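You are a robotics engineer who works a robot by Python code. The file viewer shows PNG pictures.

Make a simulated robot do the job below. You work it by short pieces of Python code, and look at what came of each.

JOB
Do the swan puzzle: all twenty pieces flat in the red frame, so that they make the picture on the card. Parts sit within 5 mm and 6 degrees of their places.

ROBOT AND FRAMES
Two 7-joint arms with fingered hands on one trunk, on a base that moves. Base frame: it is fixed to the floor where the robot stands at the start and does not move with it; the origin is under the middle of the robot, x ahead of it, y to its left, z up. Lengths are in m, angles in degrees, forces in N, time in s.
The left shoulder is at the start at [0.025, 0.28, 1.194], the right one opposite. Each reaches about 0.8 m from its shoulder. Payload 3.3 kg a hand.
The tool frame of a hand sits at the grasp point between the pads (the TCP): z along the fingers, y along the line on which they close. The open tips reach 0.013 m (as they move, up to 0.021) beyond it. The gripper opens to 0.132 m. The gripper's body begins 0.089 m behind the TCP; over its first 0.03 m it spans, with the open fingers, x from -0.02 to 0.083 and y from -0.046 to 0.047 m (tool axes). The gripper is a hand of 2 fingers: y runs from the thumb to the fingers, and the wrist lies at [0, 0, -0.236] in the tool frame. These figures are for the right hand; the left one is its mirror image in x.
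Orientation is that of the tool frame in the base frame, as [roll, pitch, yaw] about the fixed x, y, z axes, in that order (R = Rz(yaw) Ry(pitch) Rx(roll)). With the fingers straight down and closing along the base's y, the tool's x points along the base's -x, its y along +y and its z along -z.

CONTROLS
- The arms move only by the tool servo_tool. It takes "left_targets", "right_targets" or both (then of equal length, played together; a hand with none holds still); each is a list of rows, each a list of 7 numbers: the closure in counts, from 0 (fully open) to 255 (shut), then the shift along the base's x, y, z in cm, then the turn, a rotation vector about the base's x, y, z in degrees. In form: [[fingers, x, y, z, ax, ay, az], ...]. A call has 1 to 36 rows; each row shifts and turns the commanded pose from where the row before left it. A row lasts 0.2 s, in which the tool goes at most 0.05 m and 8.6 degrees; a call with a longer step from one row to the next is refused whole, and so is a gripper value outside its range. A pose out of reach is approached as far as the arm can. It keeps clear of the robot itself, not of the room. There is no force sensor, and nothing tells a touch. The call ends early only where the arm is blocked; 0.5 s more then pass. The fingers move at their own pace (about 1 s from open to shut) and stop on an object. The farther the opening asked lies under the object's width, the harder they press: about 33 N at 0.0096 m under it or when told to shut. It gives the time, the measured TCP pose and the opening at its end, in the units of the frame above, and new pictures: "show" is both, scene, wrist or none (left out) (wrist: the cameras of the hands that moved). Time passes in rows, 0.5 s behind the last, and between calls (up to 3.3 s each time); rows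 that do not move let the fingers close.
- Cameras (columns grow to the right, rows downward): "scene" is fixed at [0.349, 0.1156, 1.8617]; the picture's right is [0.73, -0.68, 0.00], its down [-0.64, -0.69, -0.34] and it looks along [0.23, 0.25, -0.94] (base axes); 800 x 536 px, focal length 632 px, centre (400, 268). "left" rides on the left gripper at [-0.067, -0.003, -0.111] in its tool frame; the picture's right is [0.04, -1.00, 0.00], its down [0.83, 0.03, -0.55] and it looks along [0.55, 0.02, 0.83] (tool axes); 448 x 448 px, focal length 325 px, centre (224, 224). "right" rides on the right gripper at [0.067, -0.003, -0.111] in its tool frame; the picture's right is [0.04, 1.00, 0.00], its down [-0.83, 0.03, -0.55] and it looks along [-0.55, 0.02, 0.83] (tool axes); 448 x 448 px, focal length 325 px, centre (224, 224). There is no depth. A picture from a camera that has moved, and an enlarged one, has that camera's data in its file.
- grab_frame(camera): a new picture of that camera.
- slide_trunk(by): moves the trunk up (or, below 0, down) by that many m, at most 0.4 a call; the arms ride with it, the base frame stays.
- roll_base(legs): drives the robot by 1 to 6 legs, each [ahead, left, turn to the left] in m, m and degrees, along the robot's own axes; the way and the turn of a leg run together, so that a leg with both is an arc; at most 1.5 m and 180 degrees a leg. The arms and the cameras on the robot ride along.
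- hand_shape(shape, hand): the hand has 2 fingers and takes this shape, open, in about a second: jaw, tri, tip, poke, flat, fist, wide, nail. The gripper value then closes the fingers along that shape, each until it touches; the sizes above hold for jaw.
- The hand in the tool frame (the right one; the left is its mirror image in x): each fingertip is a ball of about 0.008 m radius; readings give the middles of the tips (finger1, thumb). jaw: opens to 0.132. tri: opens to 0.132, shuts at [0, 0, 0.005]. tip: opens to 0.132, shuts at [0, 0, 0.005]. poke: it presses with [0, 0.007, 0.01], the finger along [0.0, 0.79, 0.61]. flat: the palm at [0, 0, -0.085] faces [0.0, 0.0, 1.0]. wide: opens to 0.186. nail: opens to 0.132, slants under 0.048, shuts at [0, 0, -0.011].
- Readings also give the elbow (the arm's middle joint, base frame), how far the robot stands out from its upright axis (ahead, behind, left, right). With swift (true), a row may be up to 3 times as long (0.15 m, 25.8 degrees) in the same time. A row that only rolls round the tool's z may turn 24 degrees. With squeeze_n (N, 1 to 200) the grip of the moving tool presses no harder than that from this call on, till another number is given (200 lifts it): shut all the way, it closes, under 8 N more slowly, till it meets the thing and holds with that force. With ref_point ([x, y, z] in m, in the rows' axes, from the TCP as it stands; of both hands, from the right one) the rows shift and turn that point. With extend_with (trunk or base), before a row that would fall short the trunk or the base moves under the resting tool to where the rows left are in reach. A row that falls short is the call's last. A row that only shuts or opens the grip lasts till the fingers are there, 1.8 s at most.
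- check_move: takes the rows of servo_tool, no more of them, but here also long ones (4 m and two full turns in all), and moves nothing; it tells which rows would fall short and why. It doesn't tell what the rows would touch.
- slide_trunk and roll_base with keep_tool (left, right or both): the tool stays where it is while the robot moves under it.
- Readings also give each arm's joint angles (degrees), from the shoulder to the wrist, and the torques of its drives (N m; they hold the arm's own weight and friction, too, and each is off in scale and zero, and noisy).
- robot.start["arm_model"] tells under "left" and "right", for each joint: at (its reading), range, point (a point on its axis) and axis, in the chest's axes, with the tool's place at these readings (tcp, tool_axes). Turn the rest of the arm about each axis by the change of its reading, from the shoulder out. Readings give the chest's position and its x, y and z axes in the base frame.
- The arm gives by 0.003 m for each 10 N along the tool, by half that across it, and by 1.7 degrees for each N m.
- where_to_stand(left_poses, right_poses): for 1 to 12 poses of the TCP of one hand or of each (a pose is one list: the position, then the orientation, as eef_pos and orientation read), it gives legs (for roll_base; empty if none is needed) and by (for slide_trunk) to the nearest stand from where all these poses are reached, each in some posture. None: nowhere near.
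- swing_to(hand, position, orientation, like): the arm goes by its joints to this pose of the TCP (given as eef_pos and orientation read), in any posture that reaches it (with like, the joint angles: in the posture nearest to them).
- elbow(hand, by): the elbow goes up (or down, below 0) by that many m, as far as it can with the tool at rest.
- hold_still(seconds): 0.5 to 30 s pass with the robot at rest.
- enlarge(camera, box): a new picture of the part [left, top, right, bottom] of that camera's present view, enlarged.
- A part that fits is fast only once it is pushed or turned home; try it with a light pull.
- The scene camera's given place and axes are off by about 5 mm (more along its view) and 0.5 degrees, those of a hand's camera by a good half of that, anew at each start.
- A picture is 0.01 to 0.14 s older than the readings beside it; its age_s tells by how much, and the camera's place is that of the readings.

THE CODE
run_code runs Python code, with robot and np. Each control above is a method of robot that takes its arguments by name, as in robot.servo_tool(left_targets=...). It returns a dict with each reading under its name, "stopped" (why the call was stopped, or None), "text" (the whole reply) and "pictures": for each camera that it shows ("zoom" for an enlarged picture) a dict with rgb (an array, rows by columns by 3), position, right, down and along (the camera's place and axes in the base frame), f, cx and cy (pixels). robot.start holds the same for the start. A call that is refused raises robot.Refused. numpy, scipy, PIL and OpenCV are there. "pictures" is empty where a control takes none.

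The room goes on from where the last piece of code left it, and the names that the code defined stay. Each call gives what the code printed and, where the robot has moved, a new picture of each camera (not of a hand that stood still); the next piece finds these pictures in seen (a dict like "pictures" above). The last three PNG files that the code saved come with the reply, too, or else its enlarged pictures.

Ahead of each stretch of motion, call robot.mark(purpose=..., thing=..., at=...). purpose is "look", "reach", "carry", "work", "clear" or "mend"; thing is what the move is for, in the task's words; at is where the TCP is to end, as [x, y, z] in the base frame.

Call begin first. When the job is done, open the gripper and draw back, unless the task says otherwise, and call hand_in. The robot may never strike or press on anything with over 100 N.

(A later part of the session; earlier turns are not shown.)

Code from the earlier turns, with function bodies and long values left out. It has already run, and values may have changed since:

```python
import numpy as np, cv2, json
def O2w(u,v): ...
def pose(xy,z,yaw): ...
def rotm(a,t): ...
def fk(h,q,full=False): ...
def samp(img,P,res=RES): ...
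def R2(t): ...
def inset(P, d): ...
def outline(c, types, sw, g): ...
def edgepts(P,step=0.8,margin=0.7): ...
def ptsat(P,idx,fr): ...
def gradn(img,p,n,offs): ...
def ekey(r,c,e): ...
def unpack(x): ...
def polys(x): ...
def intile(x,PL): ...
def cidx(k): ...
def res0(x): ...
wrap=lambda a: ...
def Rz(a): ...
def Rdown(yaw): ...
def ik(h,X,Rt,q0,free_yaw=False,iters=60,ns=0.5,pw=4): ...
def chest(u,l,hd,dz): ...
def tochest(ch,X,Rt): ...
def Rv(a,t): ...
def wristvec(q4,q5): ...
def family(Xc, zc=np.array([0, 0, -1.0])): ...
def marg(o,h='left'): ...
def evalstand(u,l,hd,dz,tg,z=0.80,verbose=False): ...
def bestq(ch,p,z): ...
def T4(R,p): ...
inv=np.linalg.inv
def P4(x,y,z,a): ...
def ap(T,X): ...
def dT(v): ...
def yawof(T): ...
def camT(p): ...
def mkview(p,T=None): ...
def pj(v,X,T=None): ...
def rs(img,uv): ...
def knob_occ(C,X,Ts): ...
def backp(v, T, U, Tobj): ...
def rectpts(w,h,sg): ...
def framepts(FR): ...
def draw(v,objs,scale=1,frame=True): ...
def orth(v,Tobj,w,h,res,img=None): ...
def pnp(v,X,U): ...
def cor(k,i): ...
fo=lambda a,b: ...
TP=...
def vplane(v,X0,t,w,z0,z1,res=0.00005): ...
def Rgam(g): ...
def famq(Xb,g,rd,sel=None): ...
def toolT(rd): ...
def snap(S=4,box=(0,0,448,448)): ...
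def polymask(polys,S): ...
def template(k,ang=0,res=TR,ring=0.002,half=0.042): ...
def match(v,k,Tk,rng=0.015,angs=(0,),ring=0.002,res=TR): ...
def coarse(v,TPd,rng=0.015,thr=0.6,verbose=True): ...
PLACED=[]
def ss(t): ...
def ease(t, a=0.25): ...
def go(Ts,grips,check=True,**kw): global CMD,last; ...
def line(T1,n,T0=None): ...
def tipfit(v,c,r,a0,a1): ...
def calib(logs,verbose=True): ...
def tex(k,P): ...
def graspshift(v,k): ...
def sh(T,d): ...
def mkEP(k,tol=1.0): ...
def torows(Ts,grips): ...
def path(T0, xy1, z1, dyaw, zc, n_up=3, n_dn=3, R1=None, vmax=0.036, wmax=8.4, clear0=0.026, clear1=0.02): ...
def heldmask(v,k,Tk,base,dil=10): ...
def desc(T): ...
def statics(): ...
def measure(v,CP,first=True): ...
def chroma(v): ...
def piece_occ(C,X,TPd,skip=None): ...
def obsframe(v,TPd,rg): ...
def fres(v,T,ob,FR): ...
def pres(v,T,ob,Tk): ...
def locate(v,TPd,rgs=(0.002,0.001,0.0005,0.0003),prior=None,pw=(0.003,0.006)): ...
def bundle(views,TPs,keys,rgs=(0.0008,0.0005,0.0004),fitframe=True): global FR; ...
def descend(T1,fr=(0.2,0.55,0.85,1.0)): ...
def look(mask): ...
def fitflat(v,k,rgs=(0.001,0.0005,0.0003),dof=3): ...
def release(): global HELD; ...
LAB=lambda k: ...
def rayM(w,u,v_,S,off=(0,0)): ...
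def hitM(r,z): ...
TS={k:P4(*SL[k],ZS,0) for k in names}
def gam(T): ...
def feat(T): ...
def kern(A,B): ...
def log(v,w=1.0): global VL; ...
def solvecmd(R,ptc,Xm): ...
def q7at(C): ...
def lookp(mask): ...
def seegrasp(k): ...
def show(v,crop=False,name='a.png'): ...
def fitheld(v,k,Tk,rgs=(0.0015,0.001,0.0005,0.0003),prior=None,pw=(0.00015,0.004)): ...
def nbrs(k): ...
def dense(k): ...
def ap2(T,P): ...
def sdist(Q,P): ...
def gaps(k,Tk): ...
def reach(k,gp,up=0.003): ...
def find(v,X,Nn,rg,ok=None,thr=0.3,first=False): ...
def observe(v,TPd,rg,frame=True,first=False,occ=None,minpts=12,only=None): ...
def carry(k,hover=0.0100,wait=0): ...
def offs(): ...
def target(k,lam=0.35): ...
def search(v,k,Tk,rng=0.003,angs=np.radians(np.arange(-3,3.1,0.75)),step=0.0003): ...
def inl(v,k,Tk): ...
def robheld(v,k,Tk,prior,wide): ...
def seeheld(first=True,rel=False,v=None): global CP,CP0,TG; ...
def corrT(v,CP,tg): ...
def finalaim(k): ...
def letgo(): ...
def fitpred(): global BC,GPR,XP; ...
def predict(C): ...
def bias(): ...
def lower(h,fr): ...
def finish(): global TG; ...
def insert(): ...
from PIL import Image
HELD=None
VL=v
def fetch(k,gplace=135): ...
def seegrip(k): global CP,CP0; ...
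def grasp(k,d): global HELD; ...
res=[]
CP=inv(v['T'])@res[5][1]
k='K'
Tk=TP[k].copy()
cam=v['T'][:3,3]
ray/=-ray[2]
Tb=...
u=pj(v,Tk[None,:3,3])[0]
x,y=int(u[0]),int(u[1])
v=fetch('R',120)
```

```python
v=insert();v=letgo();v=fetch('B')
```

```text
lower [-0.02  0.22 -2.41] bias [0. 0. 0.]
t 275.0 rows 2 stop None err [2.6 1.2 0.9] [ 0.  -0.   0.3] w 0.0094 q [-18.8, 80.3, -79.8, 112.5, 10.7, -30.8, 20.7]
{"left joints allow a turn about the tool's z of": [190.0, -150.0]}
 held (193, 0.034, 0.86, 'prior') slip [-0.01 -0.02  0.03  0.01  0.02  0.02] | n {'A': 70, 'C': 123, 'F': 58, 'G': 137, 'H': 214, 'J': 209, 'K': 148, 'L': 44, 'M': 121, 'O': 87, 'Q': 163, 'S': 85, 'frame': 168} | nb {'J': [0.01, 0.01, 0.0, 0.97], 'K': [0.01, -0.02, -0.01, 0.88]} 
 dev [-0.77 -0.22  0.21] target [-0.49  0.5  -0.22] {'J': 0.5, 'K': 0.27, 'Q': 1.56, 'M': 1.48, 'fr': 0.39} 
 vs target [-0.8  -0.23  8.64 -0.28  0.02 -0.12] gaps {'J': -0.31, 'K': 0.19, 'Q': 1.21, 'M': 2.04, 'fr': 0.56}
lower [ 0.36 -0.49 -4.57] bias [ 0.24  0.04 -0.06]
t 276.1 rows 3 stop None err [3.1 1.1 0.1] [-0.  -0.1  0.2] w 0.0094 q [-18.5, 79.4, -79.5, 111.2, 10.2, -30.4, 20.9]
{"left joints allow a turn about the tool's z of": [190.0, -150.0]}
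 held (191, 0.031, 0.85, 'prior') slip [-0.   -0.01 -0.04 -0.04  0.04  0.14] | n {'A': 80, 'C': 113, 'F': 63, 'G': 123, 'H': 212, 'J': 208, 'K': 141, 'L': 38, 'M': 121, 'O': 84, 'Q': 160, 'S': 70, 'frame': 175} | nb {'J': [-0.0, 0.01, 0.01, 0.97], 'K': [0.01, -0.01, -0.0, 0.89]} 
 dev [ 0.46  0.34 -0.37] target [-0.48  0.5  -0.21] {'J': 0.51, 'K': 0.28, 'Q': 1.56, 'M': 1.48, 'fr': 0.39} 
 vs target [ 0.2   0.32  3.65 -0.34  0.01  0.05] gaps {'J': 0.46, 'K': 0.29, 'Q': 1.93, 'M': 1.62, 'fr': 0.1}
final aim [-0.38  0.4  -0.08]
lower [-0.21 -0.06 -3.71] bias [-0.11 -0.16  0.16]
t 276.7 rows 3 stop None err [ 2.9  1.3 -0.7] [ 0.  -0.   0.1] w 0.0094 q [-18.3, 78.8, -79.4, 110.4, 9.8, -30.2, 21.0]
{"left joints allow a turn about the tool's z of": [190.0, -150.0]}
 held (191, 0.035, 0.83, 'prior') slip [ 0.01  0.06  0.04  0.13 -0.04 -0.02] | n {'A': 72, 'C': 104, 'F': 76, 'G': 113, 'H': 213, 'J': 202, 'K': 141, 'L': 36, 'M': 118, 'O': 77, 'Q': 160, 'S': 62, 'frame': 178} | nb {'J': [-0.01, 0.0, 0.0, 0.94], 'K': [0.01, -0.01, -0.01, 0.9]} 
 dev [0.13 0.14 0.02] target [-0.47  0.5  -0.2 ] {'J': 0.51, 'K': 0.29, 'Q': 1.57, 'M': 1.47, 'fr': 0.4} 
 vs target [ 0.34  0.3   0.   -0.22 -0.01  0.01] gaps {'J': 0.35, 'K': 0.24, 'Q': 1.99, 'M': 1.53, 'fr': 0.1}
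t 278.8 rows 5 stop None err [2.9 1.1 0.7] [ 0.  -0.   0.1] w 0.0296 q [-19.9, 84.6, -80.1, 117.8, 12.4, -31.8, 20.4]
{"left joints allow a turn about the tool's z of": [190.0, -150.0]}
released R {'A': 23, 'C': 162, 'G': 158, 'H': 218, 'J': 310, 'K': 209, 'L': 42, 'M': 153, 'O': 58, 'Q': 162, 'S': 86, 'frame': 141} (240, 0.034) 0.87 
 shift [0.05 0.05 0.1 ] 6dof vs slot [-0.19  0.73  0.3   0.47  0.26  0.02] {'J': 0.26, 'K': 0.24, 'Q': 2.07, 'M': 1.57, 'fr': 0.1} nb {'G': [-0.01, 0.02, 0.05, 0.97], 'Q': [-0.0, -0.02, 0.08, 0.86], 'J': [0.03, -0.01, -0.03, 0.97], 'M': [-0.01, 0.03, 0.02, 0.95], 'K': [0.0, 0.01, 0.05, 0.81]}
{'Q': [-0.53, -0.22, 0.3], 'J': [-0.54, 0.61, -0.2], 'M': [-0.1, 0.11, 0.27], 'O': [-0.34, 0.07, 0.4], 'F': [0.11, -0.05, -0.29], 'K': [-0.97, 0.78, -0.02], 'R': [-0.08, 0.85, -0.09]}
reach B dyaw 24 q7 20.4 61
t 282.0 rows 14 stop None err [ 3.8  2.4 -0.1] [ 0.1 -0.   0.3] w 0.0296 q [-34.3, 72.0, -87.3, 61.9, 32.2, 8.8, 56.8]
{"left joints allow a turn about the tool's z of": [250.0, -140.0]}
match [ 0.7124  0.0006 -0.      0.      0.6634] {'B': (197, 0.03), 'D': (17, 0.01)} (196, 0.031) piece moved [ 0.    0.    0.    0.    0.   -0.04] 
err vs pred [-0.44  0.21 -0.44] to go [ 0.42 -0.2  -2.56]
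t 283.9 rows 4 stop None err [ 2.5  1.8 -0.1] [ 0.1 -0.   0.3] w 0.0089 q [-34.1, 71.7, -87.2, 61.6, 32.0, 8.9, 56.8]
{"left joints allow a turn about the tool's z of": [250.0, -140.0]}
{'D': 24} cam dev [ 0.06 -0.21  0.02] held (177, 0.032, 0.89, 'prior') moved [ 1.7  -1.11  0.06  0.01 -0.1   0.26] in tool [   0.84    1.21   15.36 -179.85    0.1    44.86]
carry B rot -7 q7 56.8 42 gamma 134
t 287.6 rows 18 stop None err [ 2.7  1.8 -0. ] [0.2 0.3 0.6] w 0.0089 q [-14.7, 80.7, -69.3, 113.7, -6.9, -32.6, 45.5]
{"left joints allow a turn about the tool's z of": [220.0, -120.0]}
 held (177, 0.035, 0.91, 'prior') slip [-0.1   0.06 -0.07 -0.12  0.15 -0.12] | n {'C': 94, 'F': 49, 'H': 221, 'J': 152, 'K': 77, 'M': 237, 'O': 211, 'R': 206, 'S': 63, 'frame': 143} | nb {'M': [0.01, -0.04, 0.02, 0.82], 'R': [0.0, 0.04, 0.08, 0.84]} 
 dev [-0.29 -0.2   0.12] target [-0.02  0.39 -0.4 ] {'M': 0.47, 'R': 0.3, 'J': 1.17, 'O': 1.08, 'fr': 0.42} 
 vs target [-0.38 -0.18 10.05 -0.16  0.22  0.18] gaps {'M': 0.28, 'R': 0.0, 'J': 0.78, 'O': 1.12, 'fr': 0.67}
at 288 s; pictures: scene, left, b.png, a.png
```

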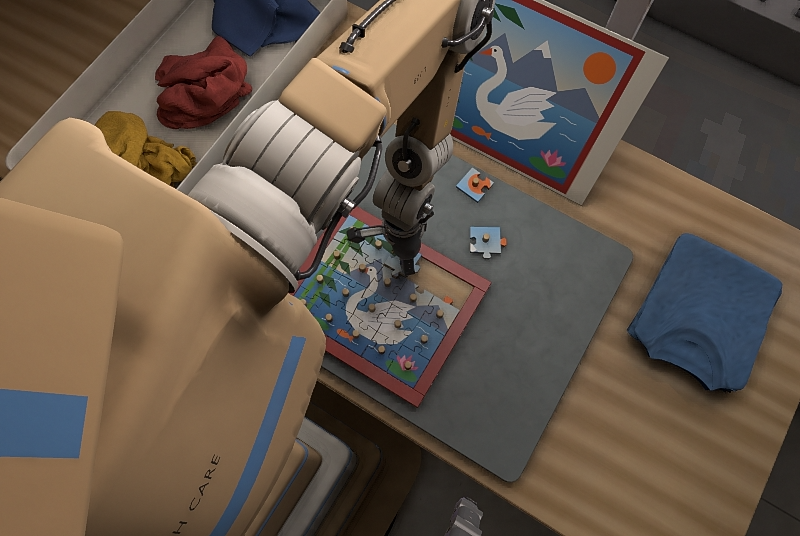

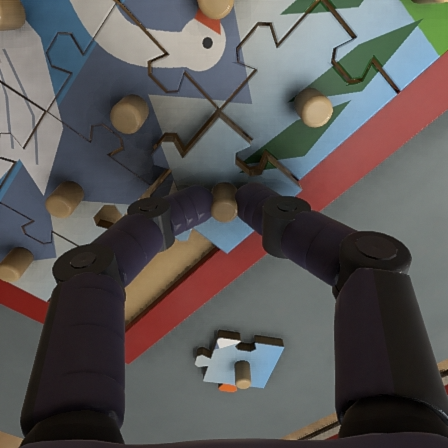

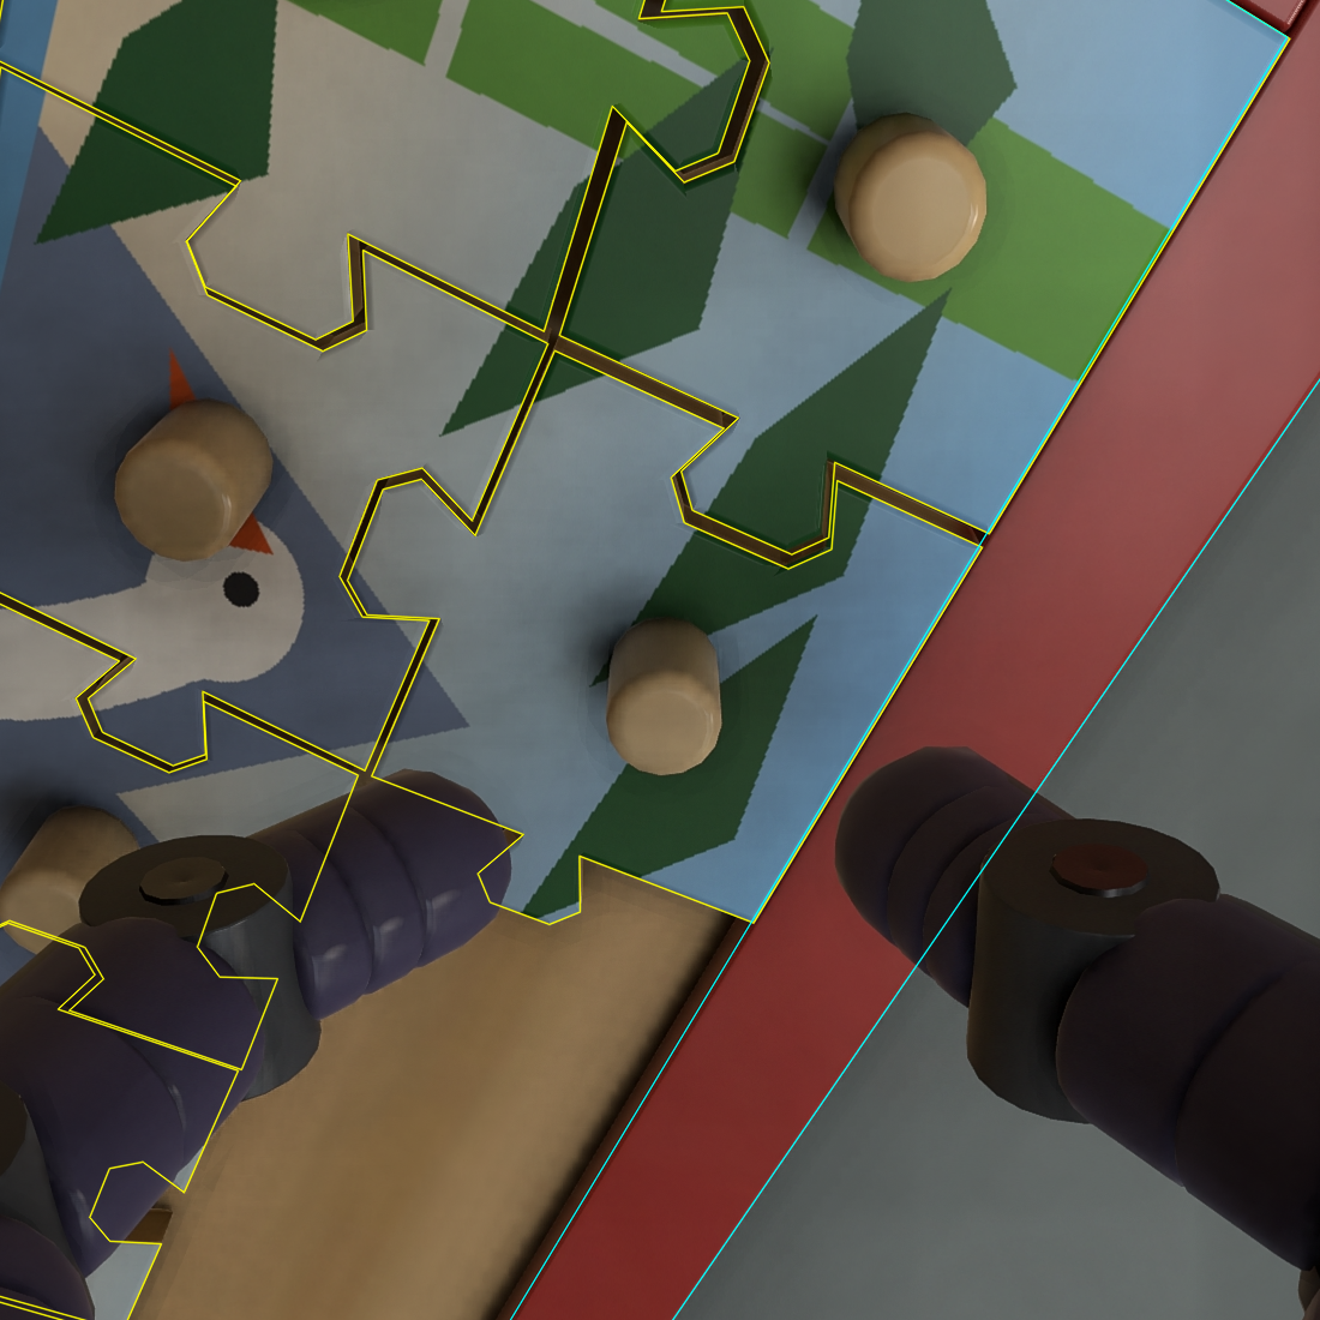

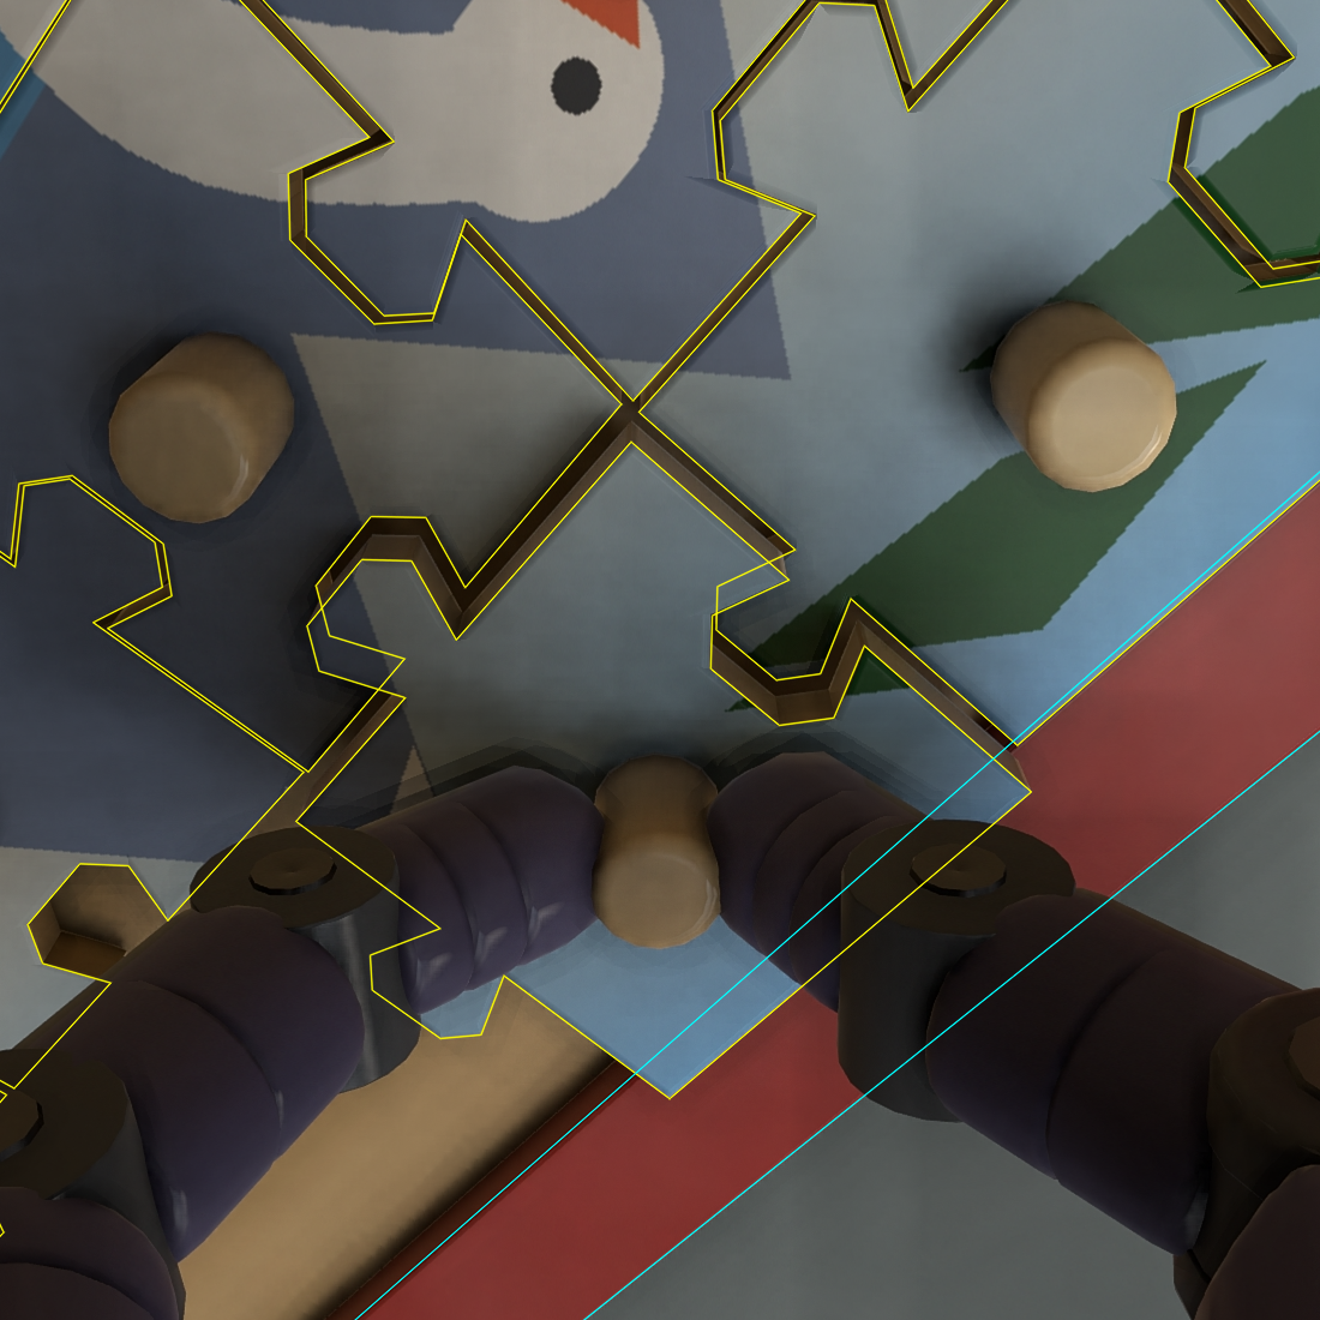

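```python
v=insert();v=letgo();v=fetch('H')
```

```text
lower [ 0.29 -0.33 -1.65] bias [ 0.  0. -0.]
t 288.1 rows 2 stop None err [2.1 0.3 0. ] [-0.1 -0.   0.1] w 0.0089 q [-14.7, 80.3, -69.3, 113.5, -6.4, -32.9, 44.6]
{"left joints allow a turn about the tool's z of": [220.0, -130.0]}
 held (177, 0.034, 0.91, 'prior') slip [-0.    0.   -0.    0.   -0.01  0.01] | n {'C': 92, 'F': 49, 'H': 222, 'J': 151, 'K': 75, 'M': 237, 'O': 207, 'R': 251, 'S': 66, 'frame': 140} | nb {'M': [0.01, -0.0, -0.0, 0.9], 'R': [-0.03, 0.01, -0.01, 0.89]} 
 dev [ 1.25 -0.43  0.2 ] target [-0.04  0.4  -0.39] {'M': 0.44, 'R': 0.29, 'J': 1.16, 'O': 1.09, 'fr': 0.42} 
 vs target [ 1.28 -0.42  8.6   0.   -0.12 -0.33] gaps {'M': -0.28, 'R': -0.53, 'J': 2.1, 'O': 0.48, 'fr': 0.7}
lower [ 0.01  0.96 -0.54] bias [-0.36  0.15 -0.06]
t 288.6 rows 2 stop None err [ 3.4  0.4 -1. ] [-0.1  0.   0.4] w 0.0089 q [-15.0, 80.3, -69.4, 113.3, -6.0, -32.6, 44.9]
{"left joints allow a turn about the tool's z of": [220.0, -130.0]}
 held (177, 0.032, 0.89, 'prior') slip [ 0.01  0.    0.    0.01 -0.   -0.01] | n {'C': 92, 'F': 48, 'H': 221, 'J': 151, 'K': 77, 'M': 259, 'O': 201, 'R': 203, 'S': 59, 'frame': 141} | nb {'M': [-0.0, 0.01, 0.0, 0.94], 'R': [0.02, 0.01, 0.03, 0.89]} 
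 dev [-0.59  0.48  0.03] target [-0.03  0.41 -0.4 ] {'M': 0.45, 'R': 0.28, 'J': 1.17, 'O': 1.09, 'fr': 0.41} 
 vs target [-0.25  0.33  8.09 -0.01 -0.09  0.15] gaps {'M': 0.17, 'R': 0.37, 'J': 1.24, 'O': 1.52, 'fr': 0.14}
lower [-0.1  -0.16 -4.04] bias [ 0.12 -0.18 -0.05]
t 289.5 rows 3 stop None err [ 1.9  2.1 -0.5] [-0.1  0.   0.6] w 0.0089 q [-9.5, 79.9, -75.5, 112.4, -5.4, -32.4, 45.4]
{"left joints allow a turn about the tool's z of": [220.0, -130.0]}
 held (178, 0.041, 0.93, 'prior') slip [-0.03 -0.07 -0.02 -0.06  0.03  0.17] | n {'C': 88, 'F': 44, 'H': 222, 'J': 151, 'K': 69, 'M': 235, 'O': 176, 'R': 202, 'S': 44, 'frame': 140} | nb {'M': [0.0, 0.01, -0.02, 0.86], 'R': [0.0, -0.01, -0.01, 0.91]} 
 dev [ 0.48  0.44 -0.56] target [-0.02  0.4  -0.39] {'M': 0.45, 'R': 0.29, 'J': 1.18, 'O': 1.09, 'fr': 0.41} 
 vs target [ 0.33  0.56  3.47 -0.06 -0.05  0.33] gaps {'M': -0.1, 'R': 0.44, 'J': 1.81, 'O': 1.73, 'fr': 0.0}
final aim [-0.02  0.32 -0.16]
lower [-0.27  0.04 -3.68] bias [-0.22 -0.37  0.31]
t 290.2 rows 3 stop None err [ 1.9  0.9 -0.9] [-0.1  0.2  0. ] w 0.0089 q [-9.4, 79.2, -75.4, 111.6, -5.5, -32.1, 44.7]
{"left joints allow a turn about the tool's z of": [220.0, -130.0]}
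 held (177, 0.032, 0.93, 'prior') slip [ 0.04  0.07  0.1   0.16 -0.17 -0.08] | n {'C': 87, 'F': 37, 'H': 220, 'J': 151, 'K': 69, 'M': 211, 'O': 155, 'R': 198, 'S': 38, 'frame': 141} | nb {'M': [0.01, -0.01, 0.0, 0.94], 'R': [0.01, -0.0, 0.01, 0.89]} 
 dev [-0.19 -0.26  0.13] target [-0.01  0.4  -0.39] {'M': 0.45, 'R': 0.29, 'J': 1.18, 'O': 1.09, 'fr': 0.41} 
 vs target [ 0.08  0.1   0.02  0.03 -0.16 -0.28] gaps {'M': 0.34, 'R': 0.41, 'J': 1.29, 'O': 1.08, 'fr': 0.2}
t 292.3 rows 5 stop None err [ 3.6  1.5 -0.6] [-0.2  0.1  0. ] w 0.0289 q [-10.1, 85.1, -75.4, 119.0, -5.2, -33.8, 46.2]
{"left joints allow a turn about the tool's z of": [220.0, -120.0]}
released B {'A': 60, 'C': 117, 'D': 19, 'F': 115, 'H': 224, 'J': 154, 'K': 92, 'M': 286, 'O': 271, 'R': 265, 'S': 129, 'frame': 181} (247, 0.02) 0.89 
 shift [-0.59  0.24  0.39] 6dof vs slot [-0.47  0.8  -0.18  0.1  -0.15 -0.28] {'M': -0.07, 'R': 0.15, 'J': 1.15, 'O': 1.65, 'fr': 0.12} nb {'C': [-0.02, 0.02, -0.04, 0.99], 'J': [0.01, -0.04, 0.04, 0.97], 'M': [-0.01, 0.01, -0.02, 0.95], 'O': [0.04, -0.01, -0.02, 0.96], 'R': [-0.04, -0.0, -0.02, 0.82]}
{'J': [-0.54, 0.57, -0.16], 'M': [-0.08, 0.09, 0.24], 'O': [-0.3, 0.06, 0.37], 'F': [0.11, -0.05, -0.29], 'K': [-0.97, 0.78, -0.02], 'R': [-0.12, 0.89, -0.02], 'B': [-0.52, 0.75, -0.28]}
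reach H dyaw 31 q7 46.2 78
t 294.9 rows 12 stop None err [ 3.   0.6 -0.8] [0.1 0.1 0.3] w 0.0289 q [3.4, 78.0, -62.6, 85.6, -30.4, -8.3, 74.0]
{"left joints allow a turn about the tool's z of": [250.0, -100.0]}
match [0.698  0.     0.0003 0.     0.6656] {'D': (13, 0.04), 'H': (206, 0.03), 'frame': (44, 0.01)} (206, 0.031) piece moved [ 0.    0.    0.    0.    0.   -0.03] 
err vs pred [ 0.13 -0.12 -0.09] to go [-0.13  0.11 -2.91]
t 296.5 rows 4 stop None err [ 2.4  1.9 -0.8] [0.1 0.  0.3] w 0.0095 q [3.4, 77.7, -62.7, 85.2, -30.2, -8.3, 73.8]
{"left joints allow a turn about the tool's z of": [250.0, -100.0]}
{'D': 21, 'frame': 43} cam dev [-0.45  0.    0.08] held (188, 0.03, 0.97, 'free') moved [ 1.13 -1.11  0.49 -1.   -0.83  0.12] in tool [  0.42   1.42  14.99 178.99   0.95  44.98]
carry H rot -31 q7 73.8 46 gamma 135
t 299.4 rows 14 stop None err [ 2.4  0.6 -0.8] [-0.   0.1  0.4] w 0.0093 q [-3.8, 78.9, -67.4, 112.0, -21.6, -31.7, 52.4]
{"left joints allow a turn about the tool's z of": [220.0, -120.0]}
 held (186, 0.032, 0.95, 'prior') slip [ 0.15 -0.05 -0.03 -0.03 -0.    0.02] | n {'A': 82, 'B': 233, 'F': 175, 'M': 135, 'O': 271, 'R': 93, 'S': 95, 'frame': 126} | nb {'O': [0.01, 0.01, 0.01, 0.89], 'B': [-0.02, -0.01, 0.04, 0.85]} 
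 dev [-0.45 -0.29 -0.15] target [-0.3   0.32 -0.3 ] {'O': 0.5, 'B': 0.4, 'M': 1.02, 'F': 1.55, 'fr': 0.53} 
 vs target [-0.29 -0.35  9.83 -1.15 -0.92  0.14] gaps {'O': 0.31, 'B': 0.13, 'M': 0.55, 'F': 1.67, 'fr': 0.95}
at 299 s; pictures: scene, left, b.png, a.png
```

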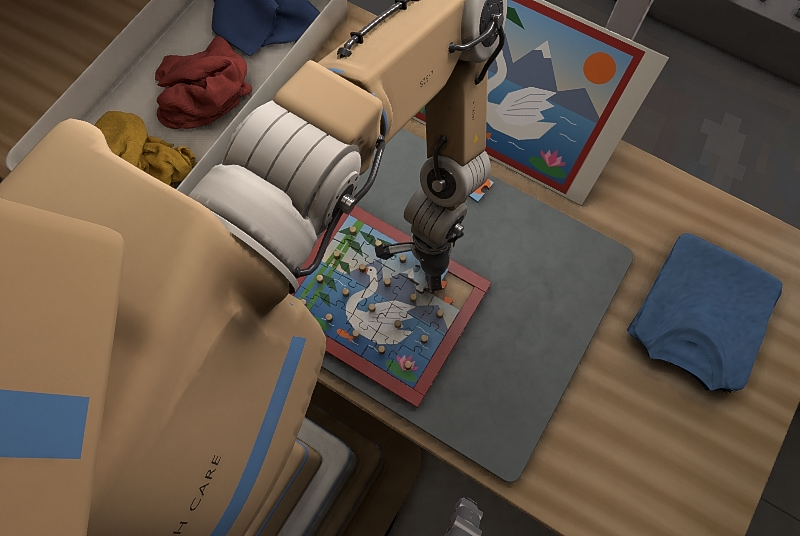

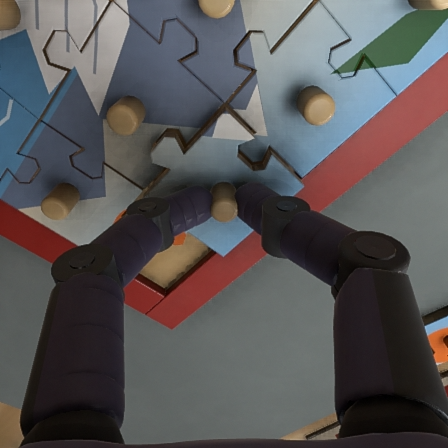

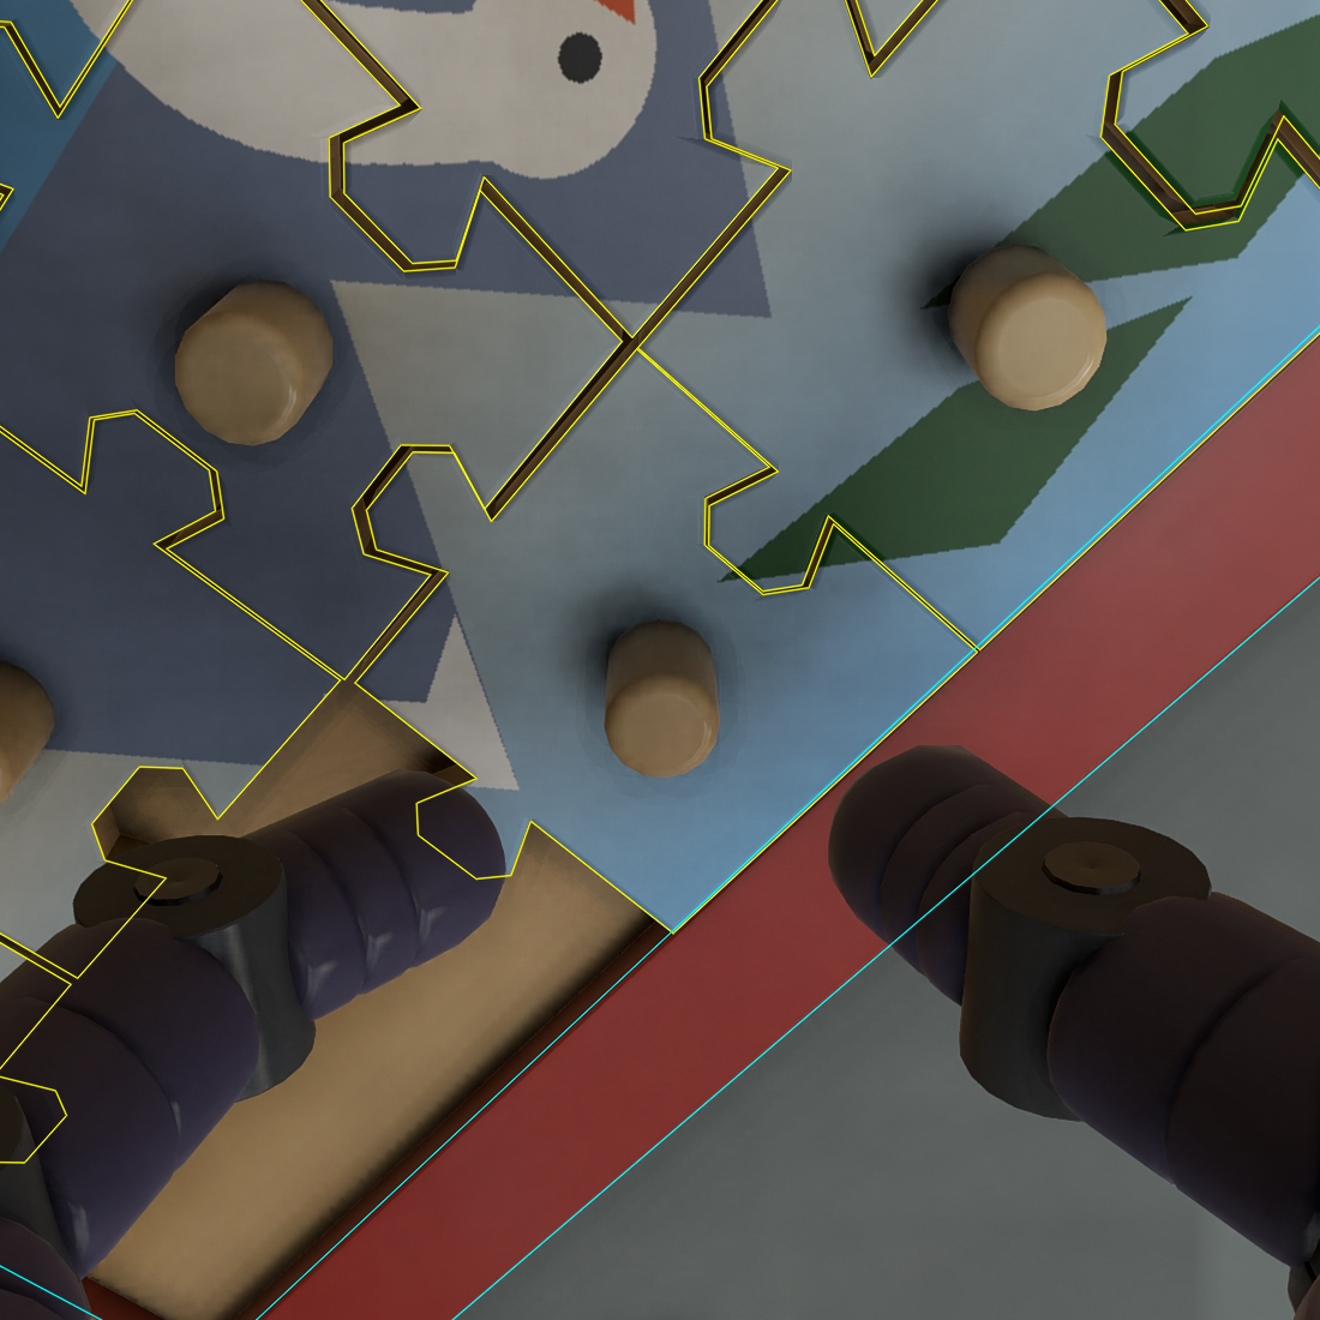

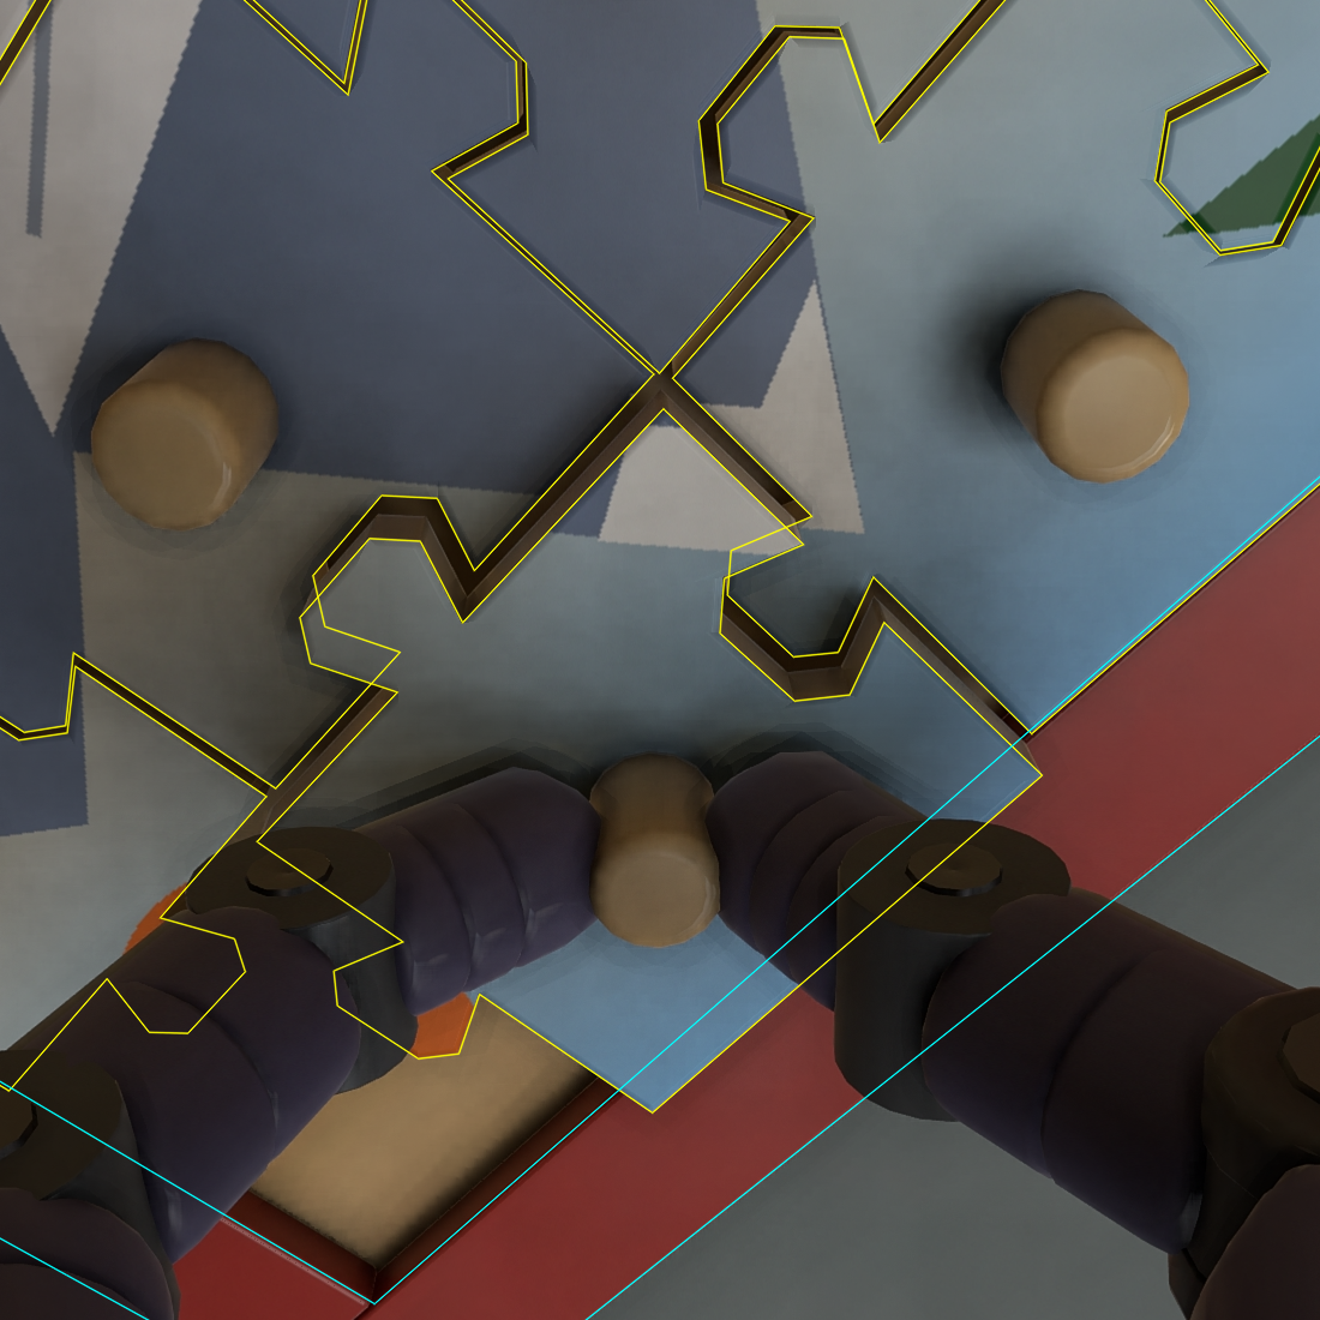

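```python
v=insert();v=letgo();v=fetch('D',145)
```

```text
lower [ 0.2  -0.5  -1.39] bias [ 0. -0. -0.]
t 300.2 rows 2 stop None err [ 2.3  1.8 -0. ] [ 0.1 -0.1  0.2] w 0.0093 q [-2.6, 77.8, -67.0, 112.0, -25.0, -33.9, 53.8]
{"left joints allow a turn about the tool's z of": [230.0, -120.0]}
 held (186, 0.03, 0.94, 'prior') slip [-0.01 -0.01  0.01  0.01  0.   -0.  ] | n {'A': 74, 'B': 219, 'F': 164, 'M': 138, 'O': 289, 'R': 93, 'S': 91, 'frame': 126} | nb {'O': [0.0, 0.0, 0.01, 0.92], 'B': [-0.02, -0.01, -0.01, 0.8]} 
 dev [-0.14  0.14  0.37] target [-0.3   0.32 -0.29] {'O': 0.5, 'B': 0.41, 'M': 1.02, 'F': 1.55, 'fr': 0.53} 
 vs target [-0.14  0.14  8.77  0.21  0.02 -0.19] gaps {'O': 0.21, 'B': 0.58, 'M': 1.17, 'F': 1.78, 'fr': 0.31}
lower [-0.09 -0.13 -4.66] bias [ 0.04 -0.03 -0.11]
t 301.1 rows 3 stop None err [ 2.9  0.6 -0.5] [ 0.1 -0.   0. ] w 0.0093 q [-2.6, 76.9, -67.0, 110.7, -24.9, -33.6, 53.2]
{"left joints allow a turn about the tool's z of": [230.0, -120.0]}
 held (186, 0.03, 0.96, 'prior') slip [-0.03 -0.01  0.01  0.   -0.01 -0.  ] | n {'A': 67, 'B': 201, 'F': 152, 'M': 140, 'O': 242, 'R': 87, 'S': 87, 'frame': 126} | nb {'O': [0.0, -0.0, -0.0, 0.96], 'B': [-0.01, -0.01, 0.02, 0.95]} 
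 dev [ 0.4   0.06 -0.64] target [-0.3   0.32 -0.29] {'O': 0.5, 'B': 0.4, 'M': 1.02, 'F': 1.55, 'fr': 0.53} 
 vs target [ 0.34  0.08  3.49  0.19  0.02 -0.16] gaps {'O': 0.3, 'B': 0.4, 'M': 1.28, 'F': 1.33, 'fr': 0.38}
final aim [-0.24  0.26 -0.12]
lower [-0.12  0.05 -3.66] bias [-0.19 -0.05  0.27]
t 301.8 rows 3 stop None err [ 2.2 -0.2 -0.5] [0.1 0.  0.2] w 0.0093 q [-2.6, 76.3, -66.9, 110.0, -24.9, -33.4, 53.5]
{"left joints allow a turn about the tool's z of": [230.0, -120.0]}
 held (184, 0.032, 0.93, 'prior') slip [-0.01  0.    0.   -0.01 -0.01 -0.11] | n {'A': 65, 'B': 161, 'F': 147, 'M': 140, 'O': 240, 'R': 89, 'S': 86, 'frame': 125} | nb {'O': [0.04, -0.09, -0.21, 0.97], 'B': [0.1, -0.25, -0.47, 0.97]} 
 dev [ 0.29 -0.8   0.76] target [-0.24  0.09 -0.09] {'O': 0.57, 'B': 0.5, 'M': 0.83, 'F': 1.35, 'fr': 0.86} 
 vs target [ 0.47 -0.58  0.59  0.06  0.05  0.02] gaps {'O': -0.06, 'B': -0.17, 'M': 1.06, 'F': 0.71, 'fr': 1.44}
t 303.8 rows 5 stop None err [2.1 1.  0.8] [0.1 0.  0.2] w 0.0289 q [-2.4, 81.9, -66.0, 117.4, -27.1, -34.3, 57.3]
{"left joints allow a turn about the tool's z of": [230.0, -110.0]}
released H {'A': 128, 'B': 285, 'F': 213, 'M': 134, 'O': 324, 'R': 107, 'S': 120, 'frame': 146} (248, 0.022) 0.99 
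 shift [-0.51  0.38  0.18] 6dof vs slot [-0.28 -0.12  0.04 -0.01 -0.13  0.08] {'O': 0.54, 'B': 0.33, 'M': 0.68, 'F': 1.23, 'fr': 1.04} nb {'S': [-0.02, 0.01, 0.01, 0.94], 'M': [0.01, 0.01, -0.02, 0.87], 'O': [0.01, -0.01, -0.01, 0.97], 'F': [-0.02, 0.01, 0.05, 0.95], 'B': [0.03, -0.01, -0.04, 0.92]}
{'M': [-0.07, 0.1, 0.22], 'O': [-0.24, -0.03, 0.18], 'F': [0.09, -0.04, -0.23], 'K': [-0.97, 0.78, -0.02], 'R': [-0.12, 0.89, -0.02], 'B': [-0.43, 0.47, -0.75], 'H': [-0.27, -0.11, 0.11]}
reach D dyaw -178 q7 57.3 -138
t 309.7 rows 29 stop None err [ 2.   0.9 -0.6] [-0.2  0.   0.4] w 0.0289 q [-5.5, 80.6, -69.5, 69.4, -14.6, 10.6, -138.7]
{"left joints allow a turn about the tool's z of": [30.0, -360.0]}
match [ 0.867  -0.0003 -0.0003  0.      0.6645] {'D': (181, 0.06), 'K': (40, 0.03), 'R': (58, 0.06), 'frame': (31, 0.12)} (180, 0.043) piece moved [ 0.01 -0.02  0.    0.    0.   -0.1 ] 
err vs pred [-0.29 -0.06  0.11] to go [ 0.25  0.03 -3.11]
t 311.3 rows 4 stop None err [1.  2.3 0.3] [-0.3 -0.1  0.4] w 0.0069 q [-5.4, 80.1, -69.5, 68.9, -14.7, 10.5, -138.8]
{"left joints allow a turn about the tool's z of": [30.0, -360.0]}
{'R': 51, 'frame': 33} cam dev [ 0.   -0.18  0.01] held (165, 0.031, 0.92, 'prior') moved [ 0.95 -1.04 -0.04 -0.11 -0.01 -0.76] in tool [ -0.14   0.88  15.44 179.9   -0.02  56.1 ]
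carry D rot 189 q7 -138.8 63 gamma 146
t 318.1 rows 33 stop None err [ 1.9  3.2 -0.6] [-0.1  0.   0.2] w 0.0068 q [3.3, 74.9, -61.2, 107.7, -36.1, -30.0, 68.2]
{"left joints allow a turn about the tool's z of": [240.0, -110.0]}
 held (159, 0.034, 0.86, 'prior') slip [-0.12 -0.18 -0.04  0.01  0.06 -0.26] | n {'A': 93, 'B': 106, 'F': 251, 'H': 218, 'O': 159, 'frame': 88} | nb {'F': [0.03, -0.0, -0.02, 0.96], 'H': [-0.02, -0.01, 0.01, 0.97]} 
 dev [-2.11  0.61 -0.99] target [0.07 0.06 0.22] {'F': 0.49, 'H': 0.48, 'O': 1.27, 'fr': 0.83} 
 vs target [-2.23  0.43  8.97 -0.16  0.04 -0.19] gaps {'F': -1.78, 'H': -1.24, 'O': 1.05, 'fr': 0.49}
at 318 s; pictures: scene, left, b.png, a.png
```

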